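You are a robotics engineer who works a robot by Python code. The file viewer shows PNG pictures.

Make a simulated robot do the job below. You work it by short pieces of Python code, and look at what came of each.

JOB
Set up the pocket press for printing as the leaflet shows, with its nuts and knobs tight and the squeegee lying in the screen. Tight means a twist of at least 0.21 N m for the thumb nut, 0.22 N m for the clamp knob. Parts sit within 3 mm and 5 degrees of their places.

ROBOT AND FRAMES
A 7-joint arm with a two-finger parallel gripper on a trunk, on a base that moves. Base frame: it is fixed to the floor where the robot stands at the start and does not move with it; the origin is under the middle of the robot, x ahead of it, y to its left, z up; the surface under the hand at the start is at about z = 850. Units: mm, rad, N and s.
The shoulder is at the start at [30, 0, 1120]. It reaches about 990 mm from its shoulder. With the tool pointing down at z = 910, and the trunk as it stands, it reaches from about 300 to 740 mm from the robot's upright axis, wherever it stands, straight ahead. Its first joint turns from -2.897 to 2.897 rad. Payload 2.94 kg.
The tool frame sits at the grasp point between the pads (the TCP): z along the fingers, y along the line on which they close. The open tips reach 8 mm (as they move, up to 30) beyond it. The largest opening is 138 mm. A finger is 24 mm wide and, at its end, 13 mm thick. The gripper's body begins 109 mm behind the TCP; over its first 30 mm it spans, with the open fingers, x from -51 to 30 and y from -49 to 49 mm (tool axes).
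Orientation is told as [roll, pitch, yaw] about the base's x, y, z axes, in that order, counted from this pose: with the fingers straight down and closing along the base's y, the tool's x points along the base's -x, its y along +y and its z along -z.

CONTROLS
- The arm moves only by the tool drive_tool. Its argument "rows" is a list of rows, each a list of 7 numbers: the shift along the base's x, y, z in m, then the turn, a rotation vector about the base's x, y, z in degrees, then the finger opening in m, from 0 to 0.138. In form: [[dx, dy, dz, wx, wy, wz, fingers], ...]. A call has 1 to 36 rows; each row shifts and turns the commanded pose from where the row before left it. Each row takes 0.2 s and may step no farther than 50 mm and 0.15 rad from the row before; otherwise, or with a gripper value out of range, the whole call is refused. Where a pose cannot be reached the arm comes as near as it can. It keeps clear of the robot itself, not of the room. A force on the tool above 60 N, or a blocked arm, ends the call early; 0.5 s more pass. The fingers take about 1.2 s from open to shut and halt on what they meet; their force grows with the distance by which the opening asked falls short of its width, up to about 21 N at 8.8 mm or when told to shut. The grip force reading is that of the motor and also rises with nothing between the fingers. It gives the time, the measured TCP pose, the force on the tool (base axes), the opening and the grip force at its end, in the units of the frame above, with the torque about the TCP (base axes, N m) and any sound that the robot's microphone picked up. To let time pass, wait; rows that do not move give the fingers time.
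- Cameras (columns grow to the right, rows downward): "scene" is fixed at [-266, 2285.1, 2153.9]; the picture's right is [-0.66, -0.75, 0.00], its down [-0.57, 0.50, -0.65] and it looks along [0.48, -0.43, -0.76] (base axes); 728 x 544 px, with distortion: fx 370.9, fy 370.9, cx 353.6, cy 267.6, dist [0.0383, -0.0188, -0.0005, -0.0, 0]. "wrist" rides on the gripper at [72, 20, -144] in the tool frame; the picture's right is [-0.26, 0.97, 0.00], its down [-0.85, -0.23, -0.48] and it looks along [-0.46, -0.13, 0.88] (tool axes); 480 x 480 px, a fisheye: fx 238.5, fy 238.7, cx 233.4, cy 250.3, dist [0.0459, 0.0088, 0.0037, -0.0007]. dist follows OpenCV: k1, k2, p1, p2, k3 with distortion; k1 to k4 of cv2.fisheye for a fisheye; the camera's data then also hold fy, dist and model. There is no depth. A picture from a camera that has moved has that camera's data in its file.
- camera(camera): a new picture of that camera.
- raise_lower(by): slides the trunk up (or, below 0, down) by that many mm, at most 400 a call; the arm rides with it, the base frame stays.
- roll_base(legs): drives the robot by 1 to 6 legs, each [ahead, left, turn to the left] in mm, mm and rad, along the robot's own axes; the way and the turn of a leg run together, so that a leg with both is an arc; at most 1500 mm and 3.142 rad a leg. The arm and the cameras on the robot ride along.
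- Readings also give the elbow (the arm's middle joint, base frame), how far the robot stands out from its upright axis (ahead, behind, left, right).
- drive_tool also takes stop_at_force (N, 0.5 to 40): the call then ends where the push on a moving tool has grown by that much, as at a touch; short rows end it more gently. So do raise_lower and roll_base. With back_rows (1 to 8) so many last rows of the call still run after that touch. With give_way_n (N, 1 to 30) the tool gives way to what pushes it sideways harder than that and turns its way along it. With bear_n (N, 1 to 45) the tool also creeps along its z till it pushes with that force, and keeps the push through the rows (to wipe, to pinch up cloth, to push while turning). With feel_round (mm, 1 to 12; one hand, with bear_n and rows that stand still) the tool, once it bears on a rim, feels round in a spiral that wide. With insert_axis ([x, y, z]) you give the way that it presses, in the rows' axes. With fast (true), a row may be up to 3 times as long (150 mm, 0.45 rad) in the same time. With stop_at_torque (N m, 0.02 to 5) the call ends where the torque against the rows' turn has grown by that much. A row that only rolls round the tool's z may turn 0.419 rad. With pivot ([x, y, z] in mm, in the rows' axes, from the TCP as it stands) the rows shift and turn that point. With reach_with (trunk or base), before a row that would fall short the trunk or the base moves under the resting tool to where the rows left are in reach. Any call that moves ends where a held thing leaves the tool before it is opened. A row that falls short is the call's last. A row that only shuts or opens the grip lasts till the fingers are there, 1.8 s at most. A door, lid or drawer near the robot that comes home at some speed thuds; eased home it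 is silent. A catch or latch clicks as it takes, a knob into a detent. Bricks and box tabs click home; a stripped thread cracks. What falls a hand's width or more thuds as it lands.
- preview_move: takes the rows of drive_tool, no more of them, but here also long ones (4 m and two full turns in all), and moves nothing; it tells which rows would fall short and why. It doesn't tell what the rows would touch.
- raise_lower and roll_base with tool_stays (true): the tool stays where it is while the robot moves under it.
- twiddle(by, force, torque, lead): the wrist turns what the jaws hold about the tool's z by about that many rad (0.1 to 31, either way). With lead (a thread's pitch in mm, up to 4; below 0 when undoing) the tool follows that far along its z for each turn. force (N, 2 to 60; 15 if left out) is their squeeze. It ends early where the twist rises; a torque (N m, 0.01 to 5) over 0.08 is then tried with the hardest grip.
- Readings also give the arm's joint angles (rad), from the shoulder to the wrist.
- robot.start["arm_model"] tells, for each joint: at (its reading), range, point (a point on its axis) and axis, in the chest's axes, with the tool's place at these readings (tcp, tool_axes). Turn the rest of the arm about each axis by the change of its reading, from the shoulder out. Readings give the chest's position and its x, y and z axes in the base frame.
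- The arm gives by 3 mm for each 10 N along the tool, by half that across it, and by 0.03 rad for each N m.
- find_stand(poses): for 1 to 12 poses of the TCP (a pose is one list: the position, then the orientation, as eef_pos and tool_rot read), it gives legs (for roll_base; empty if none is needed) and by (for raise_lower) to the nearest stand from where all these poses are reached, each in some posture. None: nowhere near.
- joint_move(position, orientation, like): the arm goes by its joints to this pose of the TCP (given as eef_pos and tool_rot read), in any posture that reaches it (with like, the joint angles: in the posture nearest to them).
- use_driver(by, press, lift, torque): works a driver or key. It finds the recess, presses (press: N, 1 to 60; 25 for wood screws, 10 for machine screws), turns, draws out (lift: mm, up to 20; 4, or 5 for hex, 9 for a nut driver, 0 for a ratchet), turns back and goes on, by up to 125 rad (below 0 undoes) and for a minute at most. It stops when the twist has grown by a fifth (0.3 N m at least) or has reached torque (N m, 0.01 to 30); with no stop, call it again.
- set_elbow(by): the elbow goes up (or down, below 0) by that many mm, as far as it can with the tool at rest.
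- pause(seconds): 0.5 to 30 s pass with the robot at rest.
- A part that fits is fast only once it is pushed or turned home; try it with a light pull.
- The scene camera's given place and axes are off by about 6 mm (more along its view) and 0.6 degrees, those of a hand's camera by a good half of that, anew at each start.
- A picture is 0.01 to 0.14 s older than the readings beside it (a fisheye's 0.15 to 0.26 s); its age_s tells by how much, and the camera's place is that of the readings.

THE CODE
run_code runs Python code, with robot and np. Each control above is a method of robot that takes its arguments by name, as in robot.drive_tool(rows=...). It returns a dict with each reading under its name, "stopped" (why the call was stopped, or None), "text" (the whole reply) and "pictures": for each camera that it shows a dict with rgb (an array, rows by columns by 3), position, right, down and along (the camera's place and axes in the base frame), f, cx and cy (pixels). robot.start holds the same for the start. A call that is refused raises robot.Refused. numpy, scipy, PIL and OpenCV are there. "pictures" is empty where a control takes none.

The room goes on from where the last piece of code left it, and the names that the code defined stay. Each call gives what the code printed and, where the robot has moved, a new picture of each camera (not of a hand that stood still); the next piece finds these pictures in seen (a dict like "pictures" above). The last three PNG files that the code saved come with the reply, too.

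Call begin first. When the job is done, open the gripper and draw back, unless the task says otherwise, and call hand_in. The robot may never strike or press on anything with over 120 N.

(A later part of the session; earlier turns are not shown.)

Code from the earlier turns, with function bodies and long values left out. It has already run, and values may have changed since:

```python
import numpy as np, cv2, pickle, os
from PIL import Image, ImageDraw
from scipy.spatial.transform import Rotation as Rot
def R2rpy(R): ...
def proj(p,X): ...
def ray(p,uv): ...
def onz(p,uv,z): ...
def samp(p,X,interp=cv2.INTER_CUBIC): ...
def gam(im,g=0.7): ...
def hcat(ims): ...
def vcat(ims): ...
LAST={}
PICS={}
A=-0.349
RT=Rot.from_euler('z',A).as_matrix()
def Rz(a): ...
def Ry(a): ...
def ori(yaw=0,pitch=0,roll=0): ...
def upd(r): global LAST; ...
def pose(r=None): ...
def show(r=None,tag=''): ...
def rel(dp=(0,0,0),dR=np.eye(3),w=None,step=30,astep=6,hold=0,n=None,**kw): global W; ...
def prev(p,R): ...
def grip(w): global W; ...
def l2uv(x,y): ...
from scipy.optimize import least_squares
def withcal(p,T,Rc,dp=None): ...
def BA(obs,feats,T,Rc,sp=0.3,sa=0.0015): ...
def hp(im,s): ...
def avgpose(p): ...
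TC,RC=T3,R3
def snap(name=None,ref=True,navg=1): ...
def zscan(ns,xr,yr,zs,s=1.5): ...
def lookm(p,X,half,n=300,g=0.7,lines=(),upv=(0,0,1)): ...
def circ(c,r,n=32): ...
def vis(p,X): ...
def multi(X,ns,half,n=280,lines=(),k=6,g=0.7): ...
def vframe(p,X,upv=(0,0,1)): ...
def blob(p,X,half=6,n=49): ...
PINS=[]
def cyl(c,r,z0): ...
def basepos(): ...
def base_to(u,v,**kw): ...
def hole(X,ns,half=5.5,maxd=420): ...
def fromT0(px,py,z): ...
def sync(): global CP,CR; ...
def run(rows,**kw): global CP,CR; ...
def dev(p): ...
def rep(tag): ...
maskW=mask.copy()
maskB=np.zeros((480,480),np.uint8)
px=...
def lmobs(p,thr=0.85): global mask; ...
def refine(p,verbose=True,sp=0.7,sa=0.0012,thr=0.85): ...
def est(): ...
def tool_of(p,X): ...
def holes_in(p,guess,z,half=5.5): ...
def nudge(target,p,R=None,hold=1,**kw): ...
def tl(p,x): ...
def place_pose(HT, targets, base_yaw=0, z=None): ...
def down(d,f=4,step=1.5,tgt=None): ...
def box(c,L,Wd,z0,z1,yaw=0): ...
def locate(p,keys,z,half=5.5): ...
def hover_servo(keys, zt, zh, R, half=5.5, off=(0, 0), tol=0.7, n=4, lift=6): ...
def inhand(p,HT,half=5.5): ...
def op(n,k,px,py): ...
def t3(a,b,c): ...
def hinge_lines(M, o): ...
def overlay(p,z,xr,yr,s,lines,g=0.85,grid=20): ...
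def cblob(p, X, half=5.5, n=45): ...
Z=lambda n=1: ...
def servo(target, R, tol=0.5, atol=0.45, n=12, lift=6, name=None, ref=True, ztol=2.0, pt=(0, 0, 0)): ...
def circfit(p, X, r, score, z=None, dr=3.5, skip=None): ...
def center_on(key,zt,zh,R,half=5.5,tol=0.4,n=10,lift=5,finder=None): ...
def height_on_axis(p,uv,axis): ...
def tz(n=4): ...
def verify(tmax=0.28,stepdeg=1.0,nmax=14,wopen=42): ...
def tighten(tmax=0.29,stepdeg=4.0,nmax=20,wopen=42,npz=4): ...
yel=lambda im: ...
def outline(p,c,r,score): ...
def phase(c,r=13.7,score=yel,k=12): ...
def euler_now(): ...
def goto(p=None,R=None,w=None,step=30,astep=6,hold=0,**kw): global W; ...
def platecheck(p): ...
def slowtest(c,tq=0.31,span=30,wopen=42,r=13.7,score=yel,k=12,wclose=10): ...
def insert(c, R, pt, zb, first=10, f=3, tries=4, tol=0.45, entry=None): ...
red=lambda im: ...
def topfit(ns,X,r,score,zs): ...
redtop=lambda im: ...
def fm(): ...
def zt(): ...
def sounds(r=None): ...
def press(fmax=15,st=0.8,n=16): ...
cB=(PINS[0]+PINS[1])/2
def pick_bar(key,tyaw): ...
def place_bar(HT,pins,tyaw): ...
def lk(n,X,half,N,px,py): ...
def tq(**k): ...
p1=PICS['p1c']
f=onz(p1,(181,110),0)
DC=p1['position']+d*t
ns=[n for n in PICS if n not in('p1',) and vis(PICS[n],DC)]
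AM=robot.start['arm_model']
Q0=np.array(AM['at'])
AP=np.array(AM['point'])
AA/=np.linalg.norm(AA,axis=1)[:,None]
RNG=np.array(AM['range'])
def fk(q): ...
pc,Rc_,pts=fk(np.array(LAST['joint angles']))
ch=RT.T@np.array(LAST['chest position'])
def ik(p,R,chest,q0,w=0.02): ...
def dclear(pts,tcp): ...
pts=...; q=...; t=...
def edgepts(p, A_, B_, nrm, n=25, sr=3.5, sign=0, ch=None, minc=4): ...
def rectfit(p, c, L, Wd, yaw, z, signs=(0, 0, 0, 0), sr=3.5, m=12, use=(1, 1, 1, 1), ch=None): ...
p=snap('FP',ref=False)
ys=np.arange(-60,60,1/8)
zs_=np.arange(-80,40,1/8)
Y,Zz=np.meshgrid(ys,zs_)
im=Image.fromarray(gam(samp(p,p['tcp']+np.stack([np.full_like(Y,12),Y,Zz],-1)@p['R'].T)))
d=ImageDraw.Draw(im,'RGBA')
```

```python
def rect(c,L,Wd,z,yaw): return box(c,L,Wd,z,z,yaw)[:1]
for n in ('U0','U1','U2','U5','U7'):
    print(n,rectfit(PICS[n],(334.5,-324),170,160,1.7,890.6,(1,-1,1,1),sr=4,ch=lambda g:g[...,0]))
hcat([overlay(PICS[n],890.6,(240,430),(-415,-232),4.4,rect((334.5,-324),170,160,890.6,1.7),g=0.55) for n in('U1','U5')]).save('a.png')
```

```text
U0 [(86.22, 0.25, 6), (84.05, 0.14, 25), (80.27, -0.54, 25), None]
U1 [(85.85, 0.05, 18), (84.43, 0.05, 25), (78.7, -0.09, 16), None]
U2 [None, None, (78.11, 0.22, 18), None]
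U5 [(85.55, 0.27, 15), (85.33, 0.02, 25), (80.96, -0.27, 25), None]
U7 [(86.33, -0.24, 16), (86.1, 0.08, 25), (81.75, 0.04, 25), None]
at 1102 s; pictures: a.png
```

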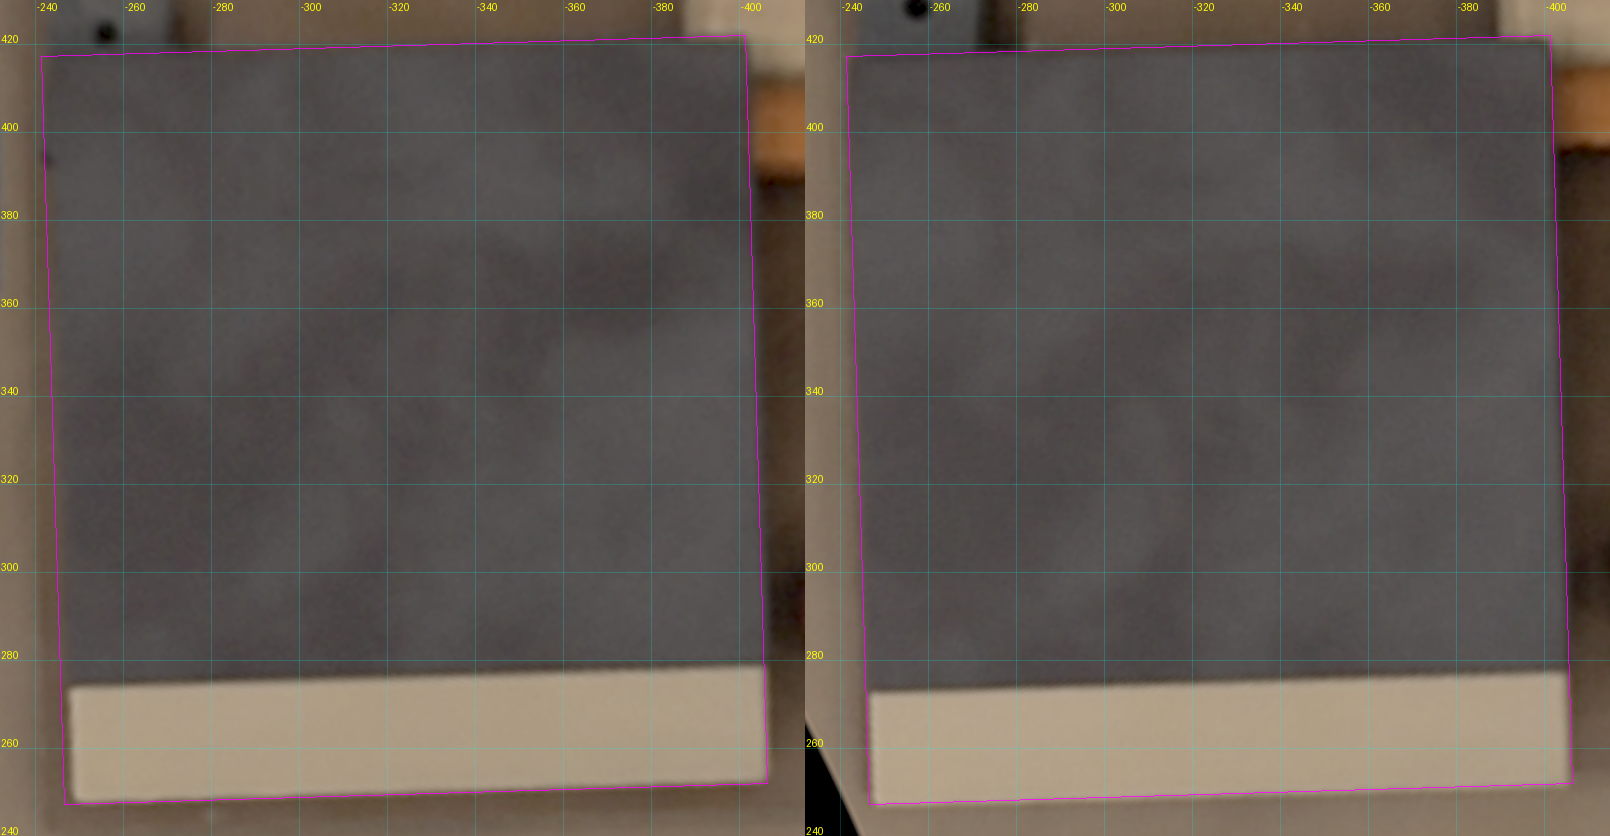

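```python
goto((380,0,1060),ori(0)); base_to(-35,80); base_to(-470,75); sync()
RH=ori(-98.3,0,90); print(LAST['joint angles'])
goto((60,60,1060),ori(-60,0,0)); show(); print(LAST['joint angles'])
prev((170,40,1000),RH)
```

```text
t 1106.3 pos [ 381.5   79.6 1060.8] rpy [ 0.2 -0.1 -0.1] F [0.2 0.6 0.2] T [ 0.   -0.01  0.04] w 16.9 gf 0.1 stop None
   | stops so far: 1
base (array([-33.71,  82.12]), 0.009999999999999953)
 t 1109.0 pos [ -56.3   74.4 1061. ] rpy [0.1 0.  0.9] F [-0.1 -0.6 -0.4] T [-0.01  0.05 -0.02] w 16.9 gf 0.0 stop None
   | stops so far: 1
base (array([-471.77,   73.19]), 0.021999999999999964)
[0.279, 0.087, 0.276, 2.002, -0.026, 1.054, 0.016]
 t 1111.8 pos [  60.6   61.  1060.6] rpy [ -0.2  -0.2 -59.8] F [-0.7  0.1 -0.7] T [-0.01 -0.01 -0.01] w 16.9 gf 0.1 stop None
   | joints allow a turn about the tool's z of: [2.094, -4.887]
   | stops so far: 1
[0.134, 0.396, 0.119, 1.587, -0.056, 1.164, 1.065]
every row is in reach
at 1112 s; pictures: scene, wrist
```

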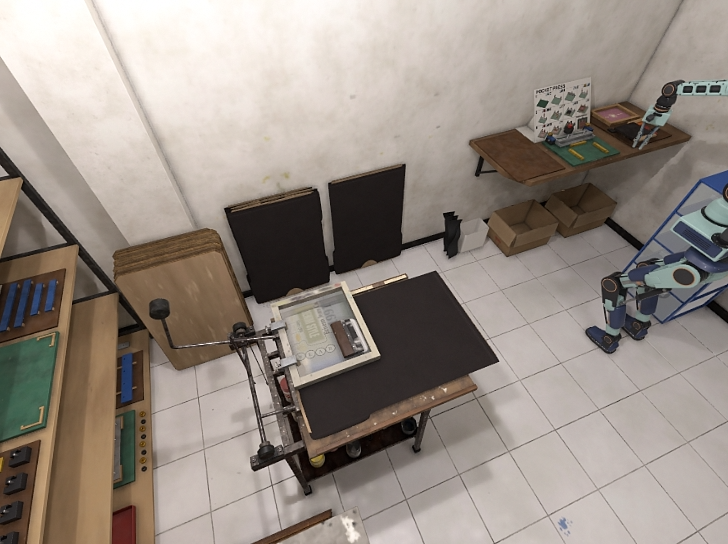

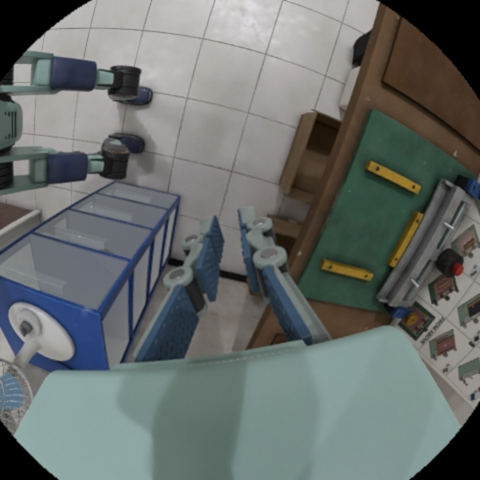

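```python
def jmove(p,R,like):
    r=upd(robot.joint_move(position=[float(x) for x in RT@np.asarray(p,float)],orientation=[float(x) for x in R2rpy(RT@R)],like=[float(x) for x in like])); sync(); show(); print(LAST['joint angles'],RT.T@np.array(LAST['elbow']))
chest=RT.T@np.array(LAST['chest position'])
q,e=ik(np.array([170,40,1030.]),RH,chest,np.array([0,0.8,0,2.2,0,-1.4,1.5])); print(q,e)
jmove((170,40,1030),RH,q)
goto((190,-150,960),RH,w=30,hold=2); show(); print(LAST['joint angles'],RT.T@np.array(LAST['elbow'])); p=snap('V0')
```

```text
[ 0.01  0.71  0.03  2.29  0.16 -1.43  1.53] 1.017168752611675e-06
 t 1115.7 pos [ 170.    40.5 1029.6] rpy [ 89.8   0.  -98.1] F [ 0.6  0.6 -0.3] T [0.01 0.04 0.04] w 16.9 gf 0.0 stop None
   | stops so far: 1
[0.054, 0.707, 0.051, 2.292, 0.15, -1.433, 1.518] [-182.84   65.85 1371.  ]
 t 1118.3 pos [ 188.7 -146.   963.7] rpy [ 90.1   0.1 -98.5] F [ 0.2 -0.3 -0.2] T [-0.01  0.01 -0.01] w 29.8 gf 0.1 stop None
   | mean force: [-0.14, -0.18, 0.14]
   | joints allow a turn about the tool's z of: [3.142, -6.109]
   | stops so far: 1
[0.346, 0.958, -0.152, 2.025, -0.264, -1.447, 1.735] [-148.68  -31.54 1297.2 ]
  refine n= [60  0  0] [-3.45 -1.15  0.9 ] [-0.02  0.17 -0.06] med px [0.15]
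at 1118 s; pictures: scene, wrist
```

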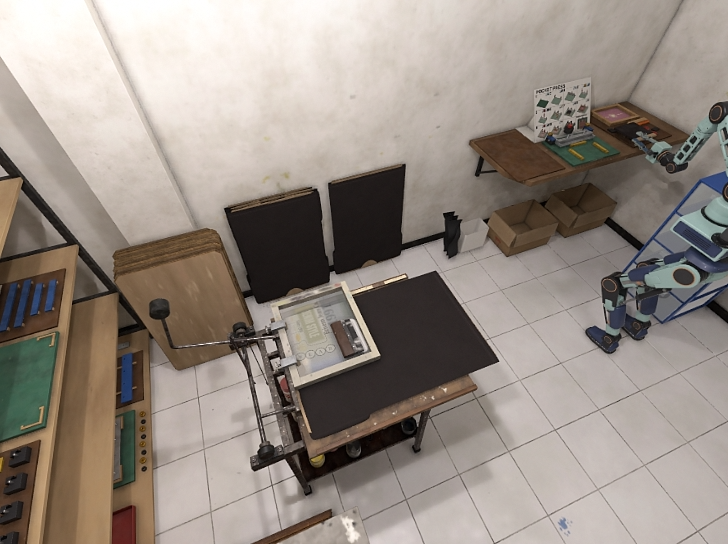

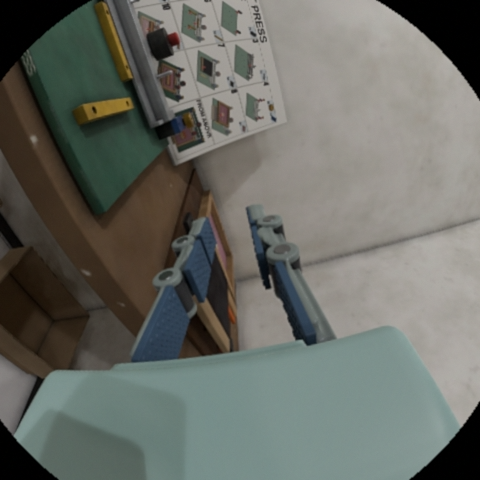

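```python
def armclear():
    ch=RT.T@np.array(LAST['chest position']); h=LAST['robot x, y, heading'][2]-A; Rh=Rot.from_euler('z',h).as_matrix()
    t,_,pts=fk(np.array(LAST['joint angles'])); print('  arm axis to drawers %.0f (level) %.0f'%dclear(pts@Rh.T+ch,Rh@t+ch),'elbow',(RT.T@np.array(LAST['elbow'])).round(),LAST['joint angles'])
goto((205,-230,900),RH,step=15,hold=3,stop_at_force=8); show(); armclear(); pa=snap('V1')
goto((205,-285,886),RH,step=10,hold=3,stop_at_force=8); show(); armclear(); pb=snap('V2')
PC=np.array([334.8,-325,890.6]); PL=box(PC,170,159,878.6,890.6,1.75)
vcat([lookm(q,(270,-290,878),70,900,g=0.55,lines=PL).crop((0,200,900,700)) for q in (pa,pb)]).save('a.png')
```

```text
t 1123.1 pos [ 205.4 -227.6  902.3] rpy [ 90.1   0.1 -98.5] F [ 0.2 -0.  -0.5] T [ 0.01  0.   -0.01] w 29.8 gf 0.0 stop None
   | mean force: [0.0, 0.15, 0.29]
   | joints allow a turn about the tool's z of: [2.793, -5.934]
   | stops so far: 1
  arm axis to drawers 117 (level) 119 elbow [-134.  -79. 1227.] [0.461, 1.176, -0.201, 1.738, -0.365, -1.421, 1.827]
  refine n= [39  0  0] [-2.37 -1.2  -0.02] [0.07 0.11 0.02] med px [0.12]
 t 1126.2 pos [ 205.2 -283.1  886.4] rpy [ 90.1   0.1 -98.5] F [ 0.5 -0.4 -0.1] T [0.01 0.04 0.03] w 29.8 gf 0.1 stop None
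   | mean force: [-0.01, -0.24, -0.08]
   | joints allow a turn about the tool's z of: [2.443, -5.934]
   | stops so far: 1
  arm axis to drawers 88 (level) 88 elbow [-139. -105. 1198.] [0.529, 1.255, -0.243, 1.587, -0.429, -1.388, 1.911]
  refine n= [26  0  0] [-1.74 -0.63 -0.13] [ 0.07  0.06 -0.04] med px [0.12]
at 1126 s; pictures: scene, wrist, a.png
```

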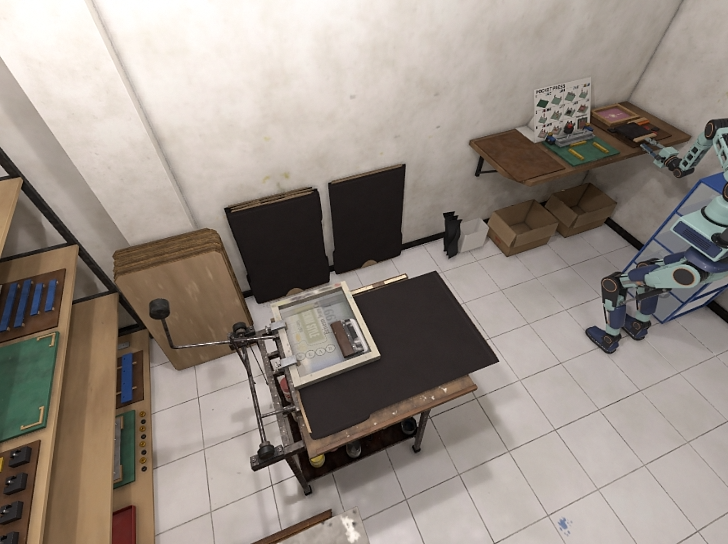

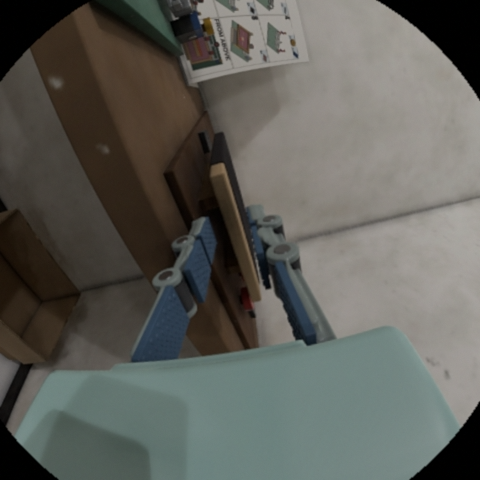

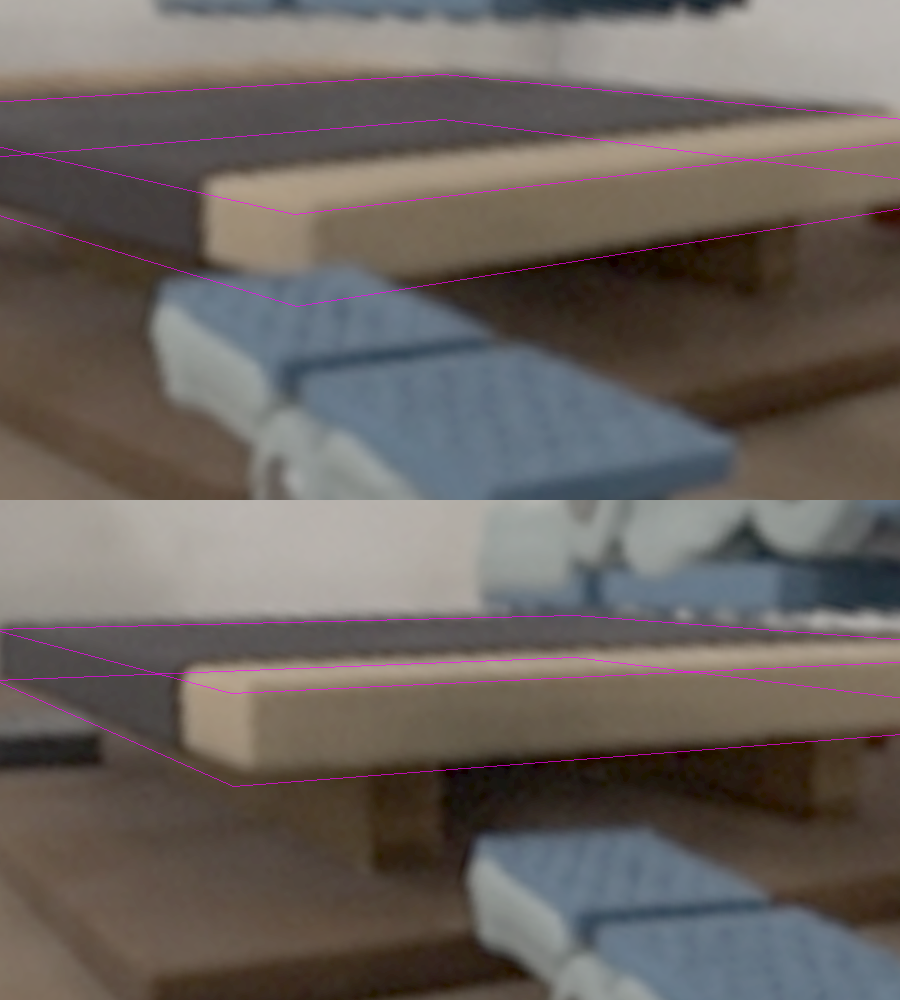

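```python
goto((212,-320.5,885.3),RH,w=20,step=8,hold=3,stop_at_force=8); show(); armclear(); pu=snap('V3',ref=False); print(pu['tcp'],refine(pu)['tcp'])
def frontfit(p,PC,yaw):
    Rm=Rz(yaw); a,b=Rm[:,0],Rm[:,1]; f=PC-85*a; out=[]
    for z,nn in((0,1),(-12,-1)):
        P=edgepts(p,f+b*30+(0,0,z),f+b*72+(0,0,z),np.array([0,0,nn]),n=12,sr=3.5,sign=(1 if z==0 else -1)); out.append((P[:,2].mean().round(2),P[:,2].std().round(2),len(P)))
    P=edgepts(p,f+b*79.5+(0,0,-3),f+b*79.5+(0,0,-9),b,n=5,sr=5,sign=-1); out.append(((P-f)@b).mean().round(2))
    P=edgepts(p,f-b*79.5+(0,0,-3),f-b*79.5+(0,0,-9),-b,n=5,sr=5,sign=-1); out.append(((P-f)@b).mean().round(2) if len(P) else None)
    return out
print(frontfit(pu,PC,1.75))
lookm(pu,(250,-305,884),75,1400,g=0.55,lines=PL).crop((0,400,1400,1050)).save('a.png')
```

```text
t 1128.6 pos [ 212.4 -319.3  887.5] rpy [ 90.1   0.1 -98.5] F [0.4 0.6 0.1] T [-0.02  0.05  0.  ] w 19.8 gf 0.0 stop None
   | mean force: [-0.05, -0.12, -0.34]
   | joints allow a turn about the tool's z of: [2.269, -5.934]
   | stops so far: 1
  arm axis to drawers 79 (level) 90 elbow [-146. -122. 1188.] [0.576, 1.292, -0.258, 1.47, -0.476, -1.337, 1.969]
  refine n= [18  0  0] [-0.81 -1.12 -0.51] [ 0.03  0.03 -0.02] med px [0.1]
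[ 211.92 -319.07  886.95] [ 211.11 -320.19  886.44]
[(np.float64(891.99), np.float64(0.24), 12), (np.float64(880.85), np.float64(0.27), 12), np.float64(82.1), None]
at 1129 s; pictures: scene, wrist, a.png
```

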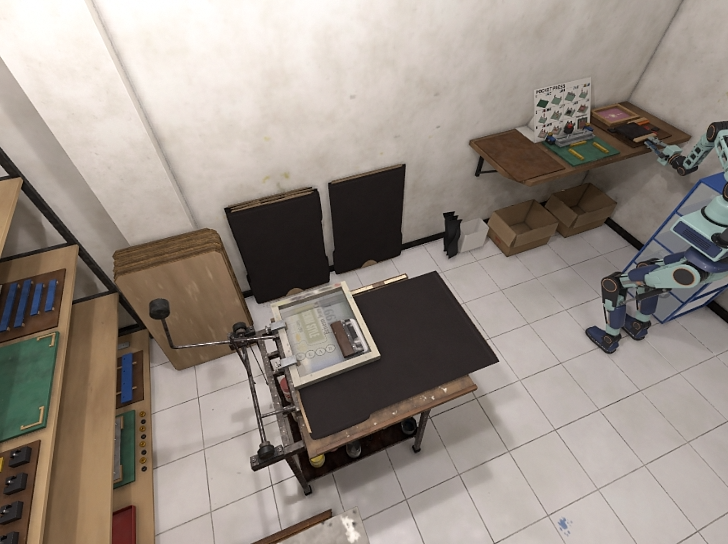

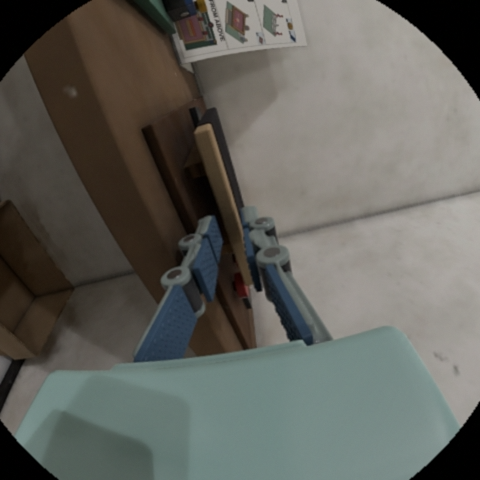

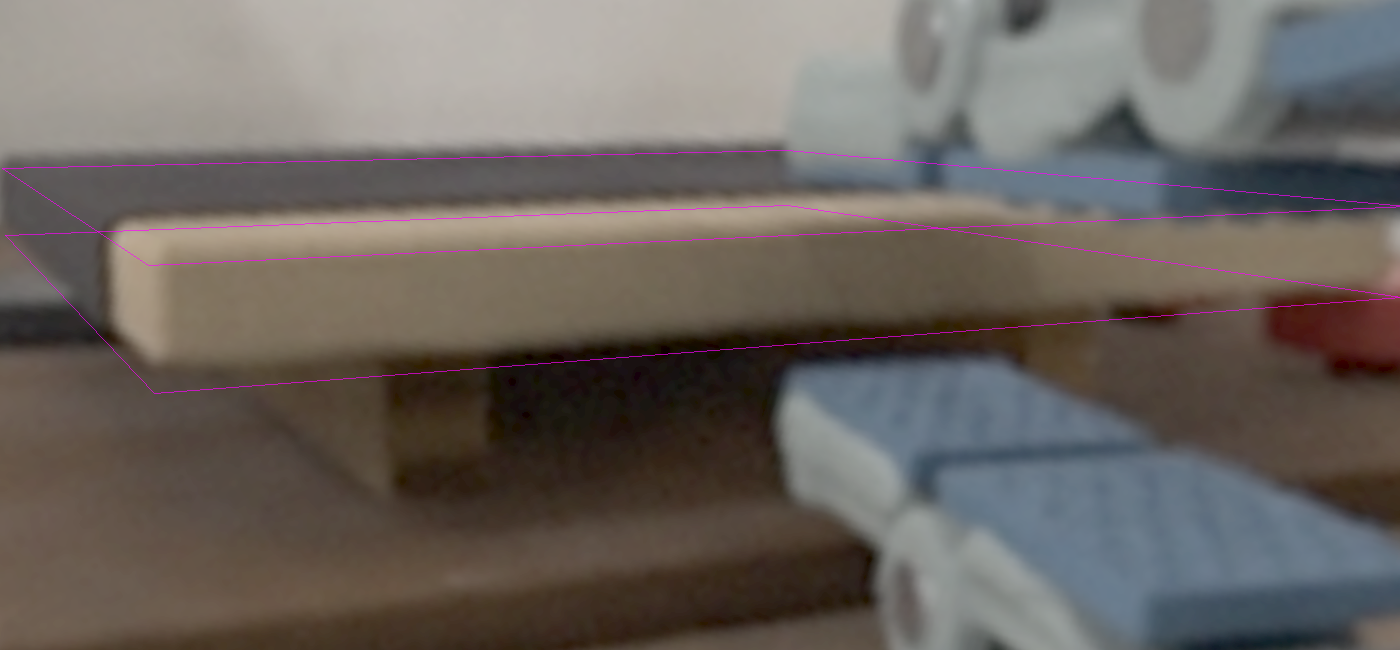

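```python
dirH=RH[:,2]
r=rel(dirH*32+(0,0,-0.5),step=3,stop_at_force=2.5); show(); assert not r['stopped']
rel(hold=2); pv=snap('V4',ref=False); print(pv['tcp'],frontfit(pv,PC+(0,0,1.6),1.75))
grip(0); rel(hold=2); show(); pw=snap('V5',ref=False); print(pw['tcp'],frontfit(pw,PC+(0,0,1.6),1.75))
rel((0,0,12),step=1.5,hold=3); show(); px=snap('V6',ref=False); print(px['tcp'])
PC=PC+(0,0,1.6); PL=box(PC,169,158,880.2,892.2,1.75); PLt=[[tool_of(pw,x) for x in l] for l in PL]
def plat(p): return [[tl(p,x) for x in l] for l in PLt]
vcat([lookm(q,tl(q,tool_of(pw,(270,-300,884))),85,1400,g=0.55,lines=plat(q)).crop((0,450,1400,950)) for q in (pw,px)]).save('a.png')
```

```text
t 1131.6 pos [ 243.4 -324.5  888. ] rpy [ 90.1   0.1 -98.5] F [-0.1 -0.6  1.5] T [-0.05  0.    0.02] w 19.3 gf 0.0 stop stopped in row 11: the force on the tool changed by as much as was asked; the commanded pose now lies on the row's line, as far along as the tool got
   | joints allow a turn about the tool's z of: [2.094, -5.934]
   | stops so far: 1
   | stopped in row 11: the force on the tool changed by as much as was asked; the commanded pose now lies on the row's line, as far along as the tool got
Traceback (most recent call last):
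  File "code103", line 3, in <module>
    r=rel(dirH*32+(0,0,-0.5),step=3,stop_at_force=2.5); show(); assert not r['stopped']
                                                                       ^^^^^^^^^^^^^^^^
AssertionError
at 1132 s; pictures: scene, wrist
```

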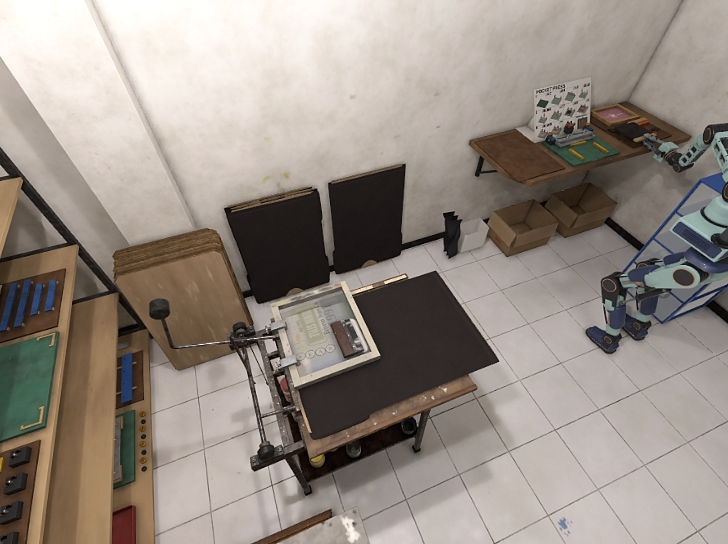

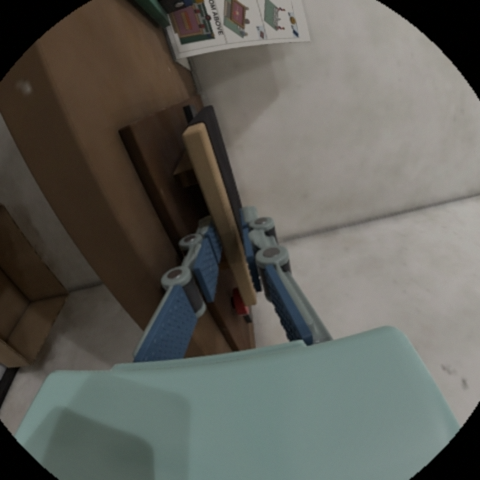

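```python
rel(-dirH*2.5,step=3,hold=3); show(); pv=snap('V4',ref=False); print(pv['tcp'],frontfit(pv,PC+(0,0,1.6),1.75))
PC2=PC+(0,0,1.6); PL=box(PC2,169,158,880.2,892.2,1.75)
lookm(pv,(262,-305,880),75,1400,g=0.55,lines=PL).crop((0,400,1400,1150)).save('a.png')
```

```text
t 1132.4 pos [ 241.2 -324.5  886.9] rpy [ 90.1   0.1 -98.5] F [ 0.5 -0.4  2.4] T [0.01 0.   0.01] w 19.3 gf 0.1 stop None
   | mean force: [-0.22, -0.23, 2.09]
   | joints allow a turn about the tool's z of: [2.094, -5.934]
   | stops so far: 1
[ 240.99 -323.54  887.49] [(np.float64(891.12), np.float64(0.48), 12), (np.float64(880.72), np.float64(0.17), 12), np.float64(81.53), None]
at 1132 s; pictures: scene, wrist, a.png
```

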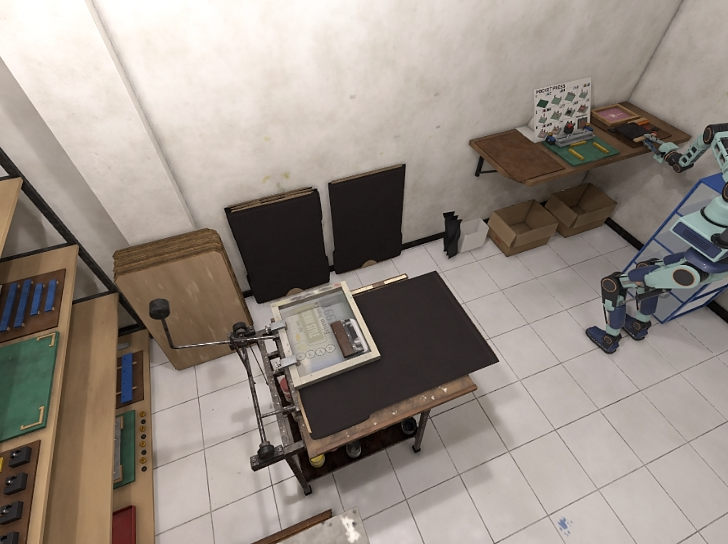

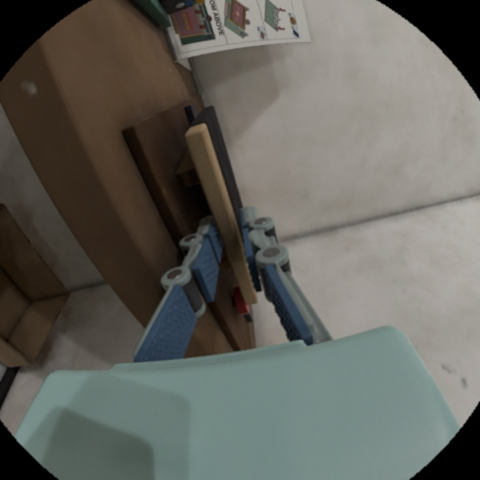

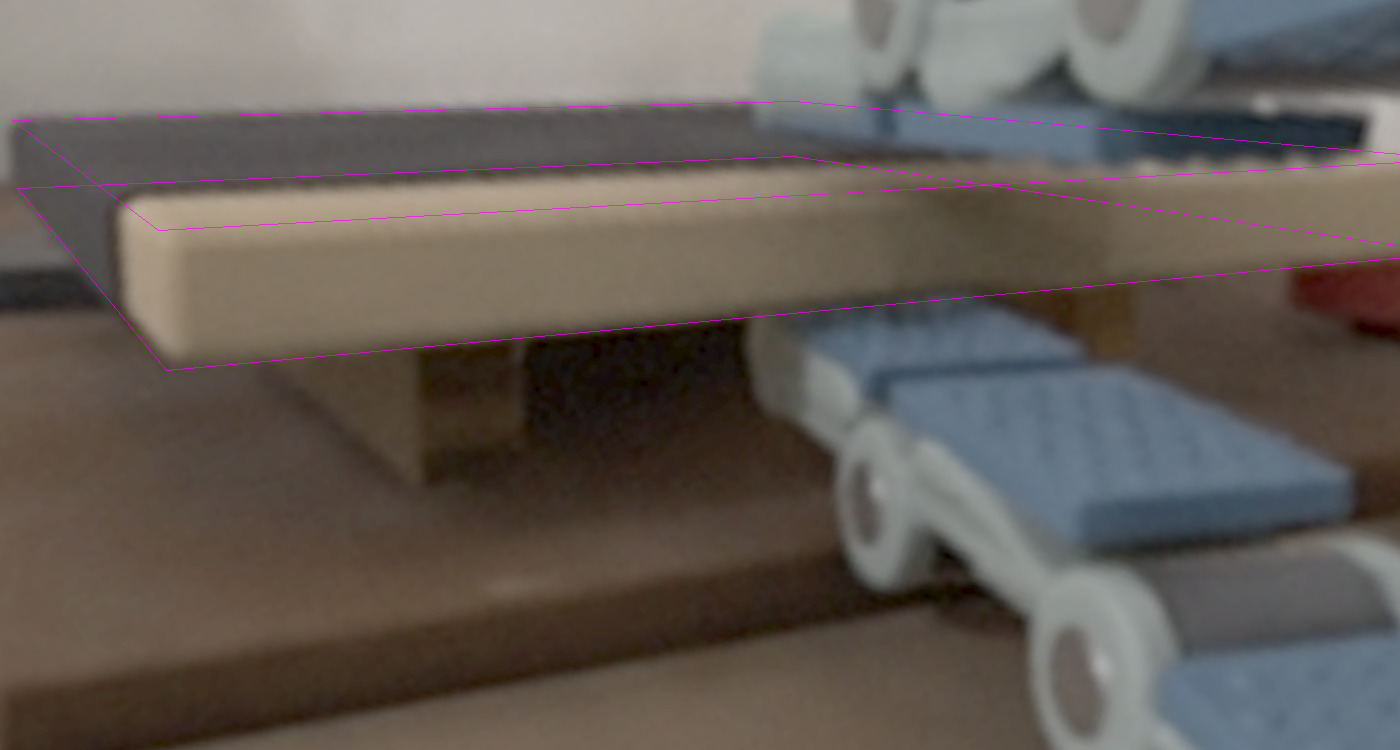

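```python
grip(15.5); rel(hold=1); show(); r=rel(dirH*3.5,step=1.2,stop_at_force=3); show()
grip(0); rel(hold=2); show(); pw=snap('V5',ref=False); print(pw['tcp'],frontfit(pw,PC2,1.75))
rel((0,0,12),step=1.5,hold=3); show(); px=snap('V6',ref=False); print(px['tcp'])
PLt=[[tool_of(pw,x) for x in l] for l in PL]
def plat(p): return [[tl(p,x) for x in l] for l in PLt]
vcat([lookm(q,tl(q,tool_of(pw,(262,-305,884))),85,1400,g=0.55,lines=plat(q)).crop((0,450,1400,950)) for q in (pw,px)]).save('a.png')
```

```text
t 1133.9 pos [ 240.5 -324.7  886.9] rpy [ 90.1   0.1 -98.5] F [-0.7  0.3  0.8] T [-0.02 -0.02  0.  ] w 15.4 gf 0.1 stop None
   | mean force: [0.24, -0.33, -0.08]
   | joints allow a turn about the tool's z of: [2.094, -5.934]
   | stops so far: 1
 t 1134.8 pos [ 244.  -325.3  886.4] rpy [ 90.1   0.1 -98.5] F [-0.9  0.3 -0.4] T [-0.   -0.02  0.  ] w 15.4 gf 0.0 stop None
   | joints allow a turn about the tool's z of: [2.094, -5.934]
   | stops so far: 1
 t 1136.3 pos [ 243.5 -325.9  885.8] rpy [ 90.1   0.1 -98.5] F [-0.   0.6  0.1] T [ 0.04  0.03 -0.02] w 11.9 gf 20.7 stop None
   | mean force: [0.06, -0.08, -0.37]
   | joints allow a turn about the tool's z of: [2.094, -5.934]
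   | stops so far: 1
[ 243.91 -325.42  886.04] [(np.float64(890.78), np.float64(0.09), 12), (np.float64(880.74), np.float64(0.19), 12), np.float64(81.48), None]
 t 1138.6 pos [ 242.8 -325.2  896.9] rpy [ 89.8   0.  -98.5] F [ 0.6  0.3 -2. ] T [-0.01  0.19 -0.01] w 11.9 gf 20.4 stop None
   | mean force: [0.15, 0.24, -1.76]
   | joints allow a turn about the tool's z of: [2.269, -5.934]
   | stops so far: 1
[ 243.11 -324.68  897.35]
at 1139 s; pictures: scene, wrist, a.png
```

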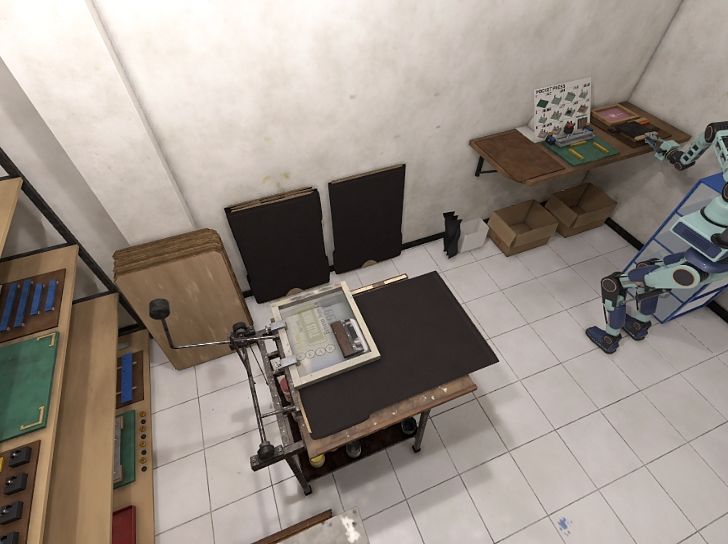

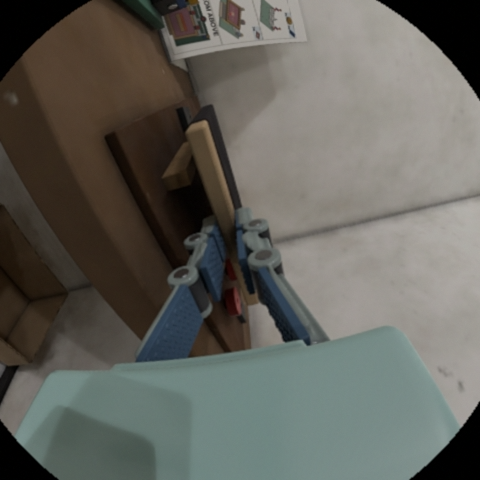

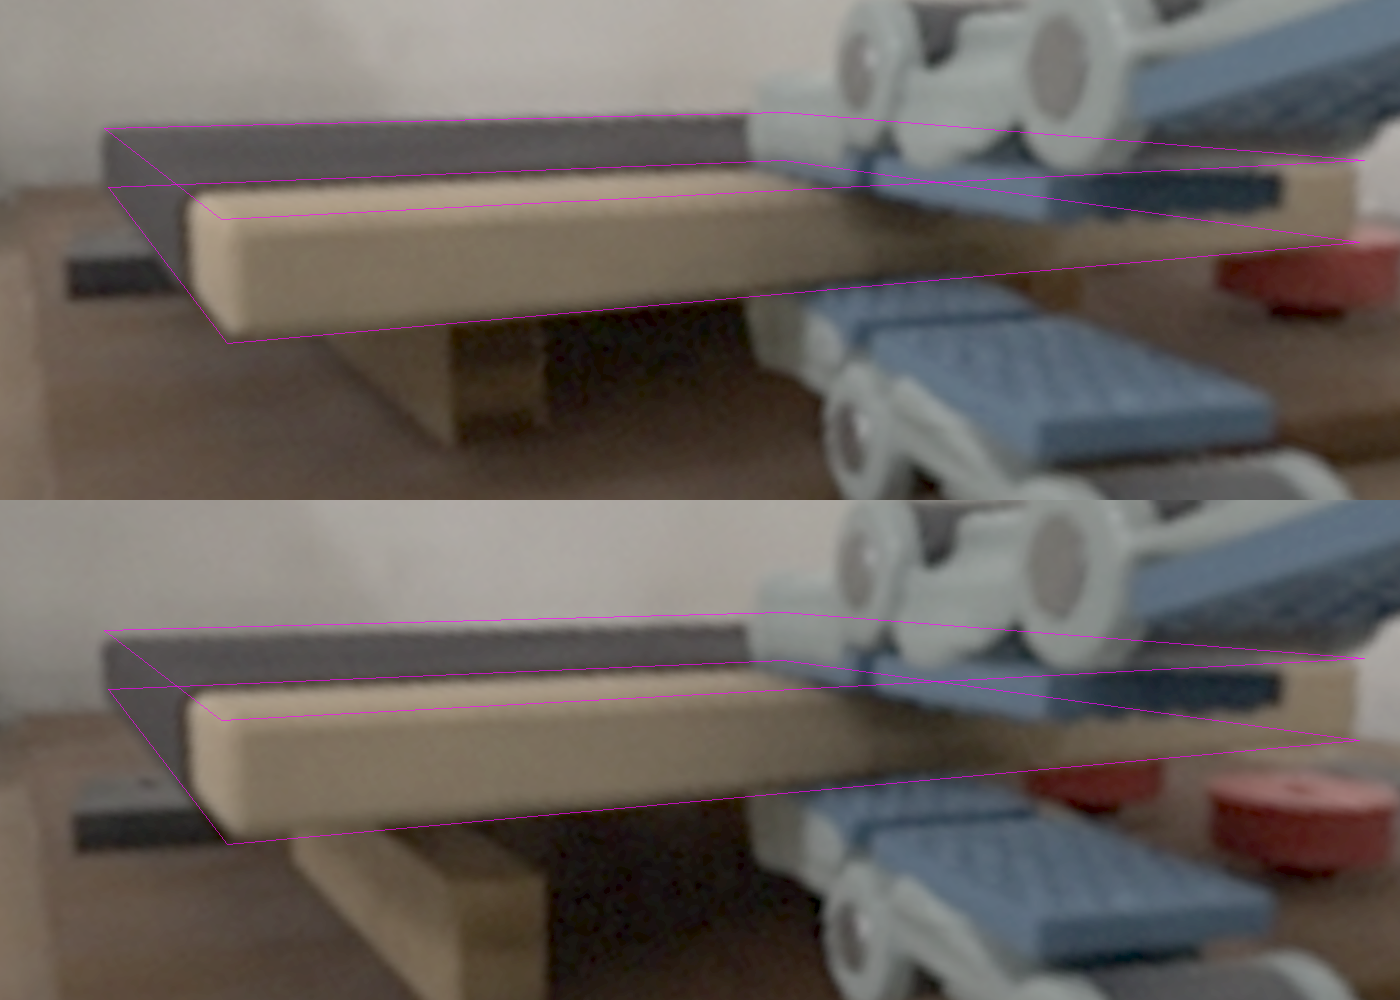

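```python
PMt=pw['R'].T@Rz(1.75); POt=tool_of(pw,PC2)
goto((243,-324,935),step=6); goto((236,-220,937),step=10); goto((180,-150,937),step=10); 
Rp=Rz(-0.25)@PMt.T; Rp=Ry(-0.7)@Rp; tgtP=np.array([270.2,59.15,877.9]); cP=tgtP-(Rz(-0.25)@PMt.T)@POt; print(cP,np.degrees(R2rpy(Rp)))
goto((cP[0],cP[1],930),Rp,step=12); goto((None,None,cP[2]+20),step=5,hold=3); show(); armclear()
p=snap('V7'); print(p['tcp'])
ST=box(cB,110,15,866,878,89.7)+box((PINS[2]+PINS[3])/2,110,15,866,878,-0.25)+box((PINS[4]+PINS[5])/2,110,15,866,878,-0.25)
lookm(p,(230,95,880),95,1600,g=0.6,lines=plat(p)+ST).crop((0,450,1600,1150)).save('a.png')
```

```text
[179.35  61.9  871.74] [  90.74    0.22 -100.49]
 t 1151.3 pos [179.2  61.8 888.3] rpy [  90.8   -0.1 -100.6] F [ 0.6  0.6 -1.7] T [ 0.05  0.2  -0.02] w 11.9 gf 21.1 stop None
   | mean force: [0.01, -0.23, -2.54]
   | joints allow a turn about the tool's z of: [2.793, -5.411]
   | stops so far: 1
  arm axis to drawers 342 (level) 384 elbow [-104.   73. 1235.] [0.037, 1.145, 0.122, 2.059, 0.218, -1.667, 1.473]
  refine n= [52  1  0] [-2.24  0.67  0.72] [-0.08  0.06  0.02] med px [0.17, 0.07]
[176.24  62.6  889.42]
at 1151 s; pictures: scene, wrist, a.png
```

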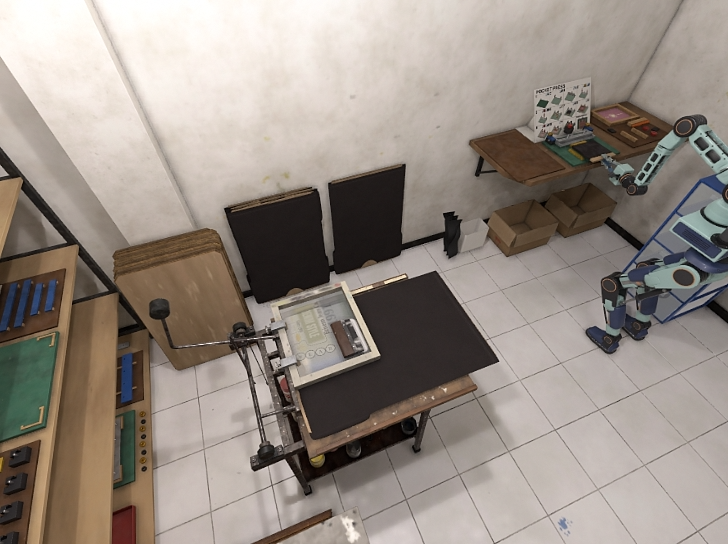

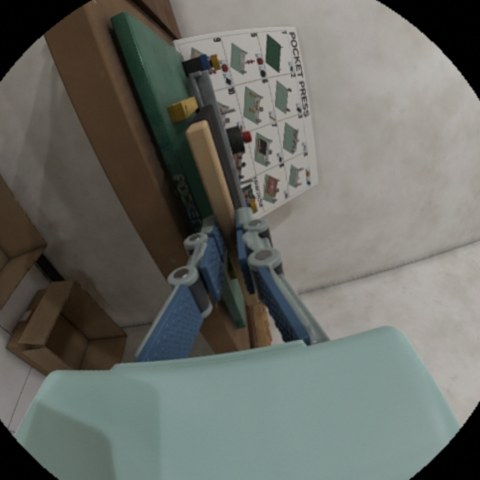

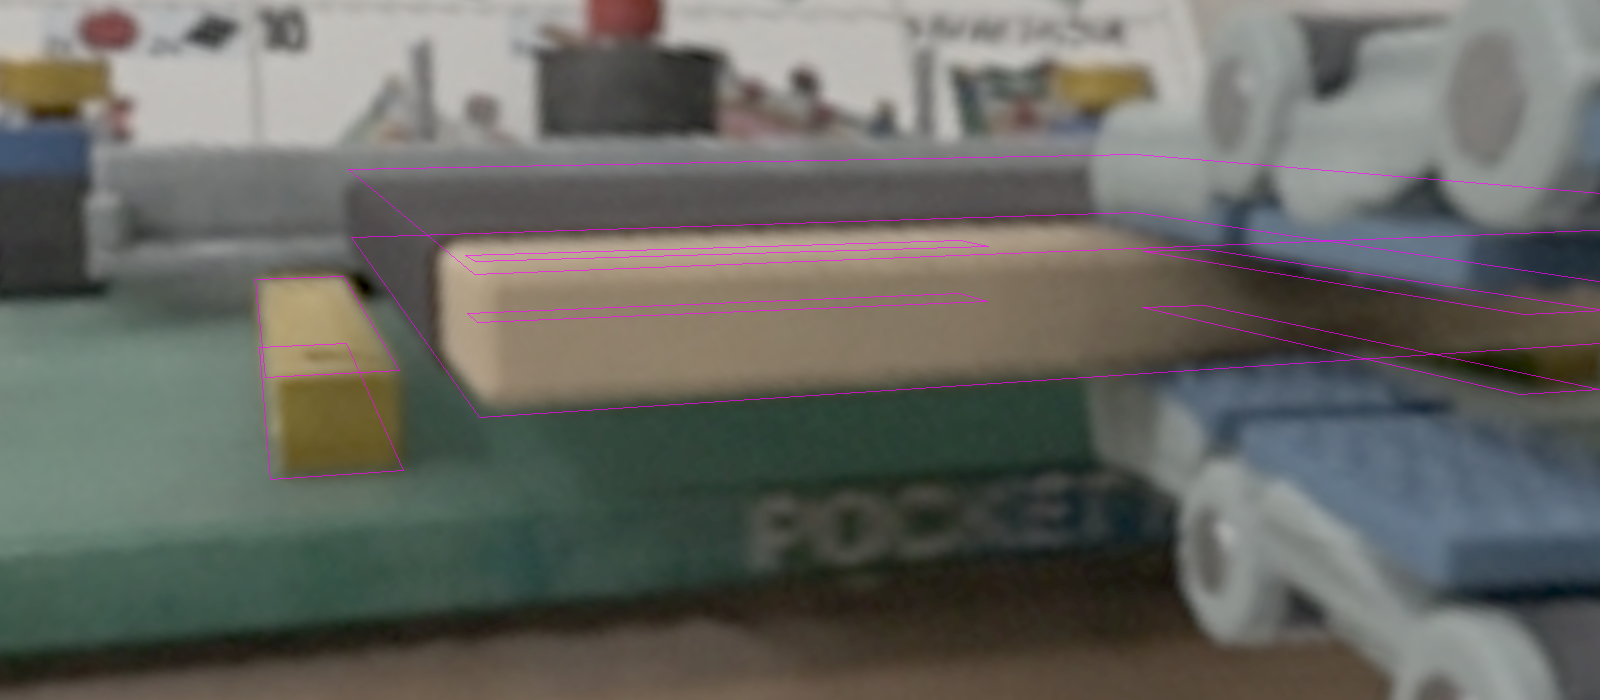

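```python
rel((0,-1.2,0),hold=2); p=snap(); print(p['tcp'])
r=rel((0,0,-22),step=1.2,stop_at_force=2.5); show(); rel(hold=1); p=snap('V8'); print(p['tcp'],'platen corners',[x.round(1) for x in plat(p)[0][:4]])
lookm(p,(230,95,875),95,1600,g=0.6,lines=plat(p)+ST).crop((0,450,1600,1150)).save('a.png')
```

```text
refine n= [52  1  0] [-2.42  0.93  0.48] [-0.08  0.02 -0.04] med px [0.17, 0.14]
[175.2   60.95 888.83]
 t 1153.8 pos [177.2  59.1 883.4] rpy [  91.2   -0.2 -100.6] F [-0.1  0.7 -0.6] T [-0.16  0.01  0.02] w 11.9 gf 20.9 stop stopped in row 6: the force on the tool changed by as much as was asked; the commanded pose now lies on the row's line, as far along as the tool got
   | joints allow a turn about the tool's z of: [2.793, -5.411]
   | stops so far: 1
   | stopped in row 6: the force on the tool changed by as much as was asked; the commanded pose now lies on the row's line, as far along as the tool got
  refine n= [49  0  0] [-2.02  0.55  0.64] [-0.05  0.02  0.02] med px [0.15]
[175.38  59.38 883.82] platen corners [array([351.2, 135.2, 879.9]), array([350.4, -22.8, 881.8]), array([181.5, -22.1, 879.1]), array([182.2, 135.9, 877.2])]
at 1154 s; pictures: scene, wrist, a.png
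```

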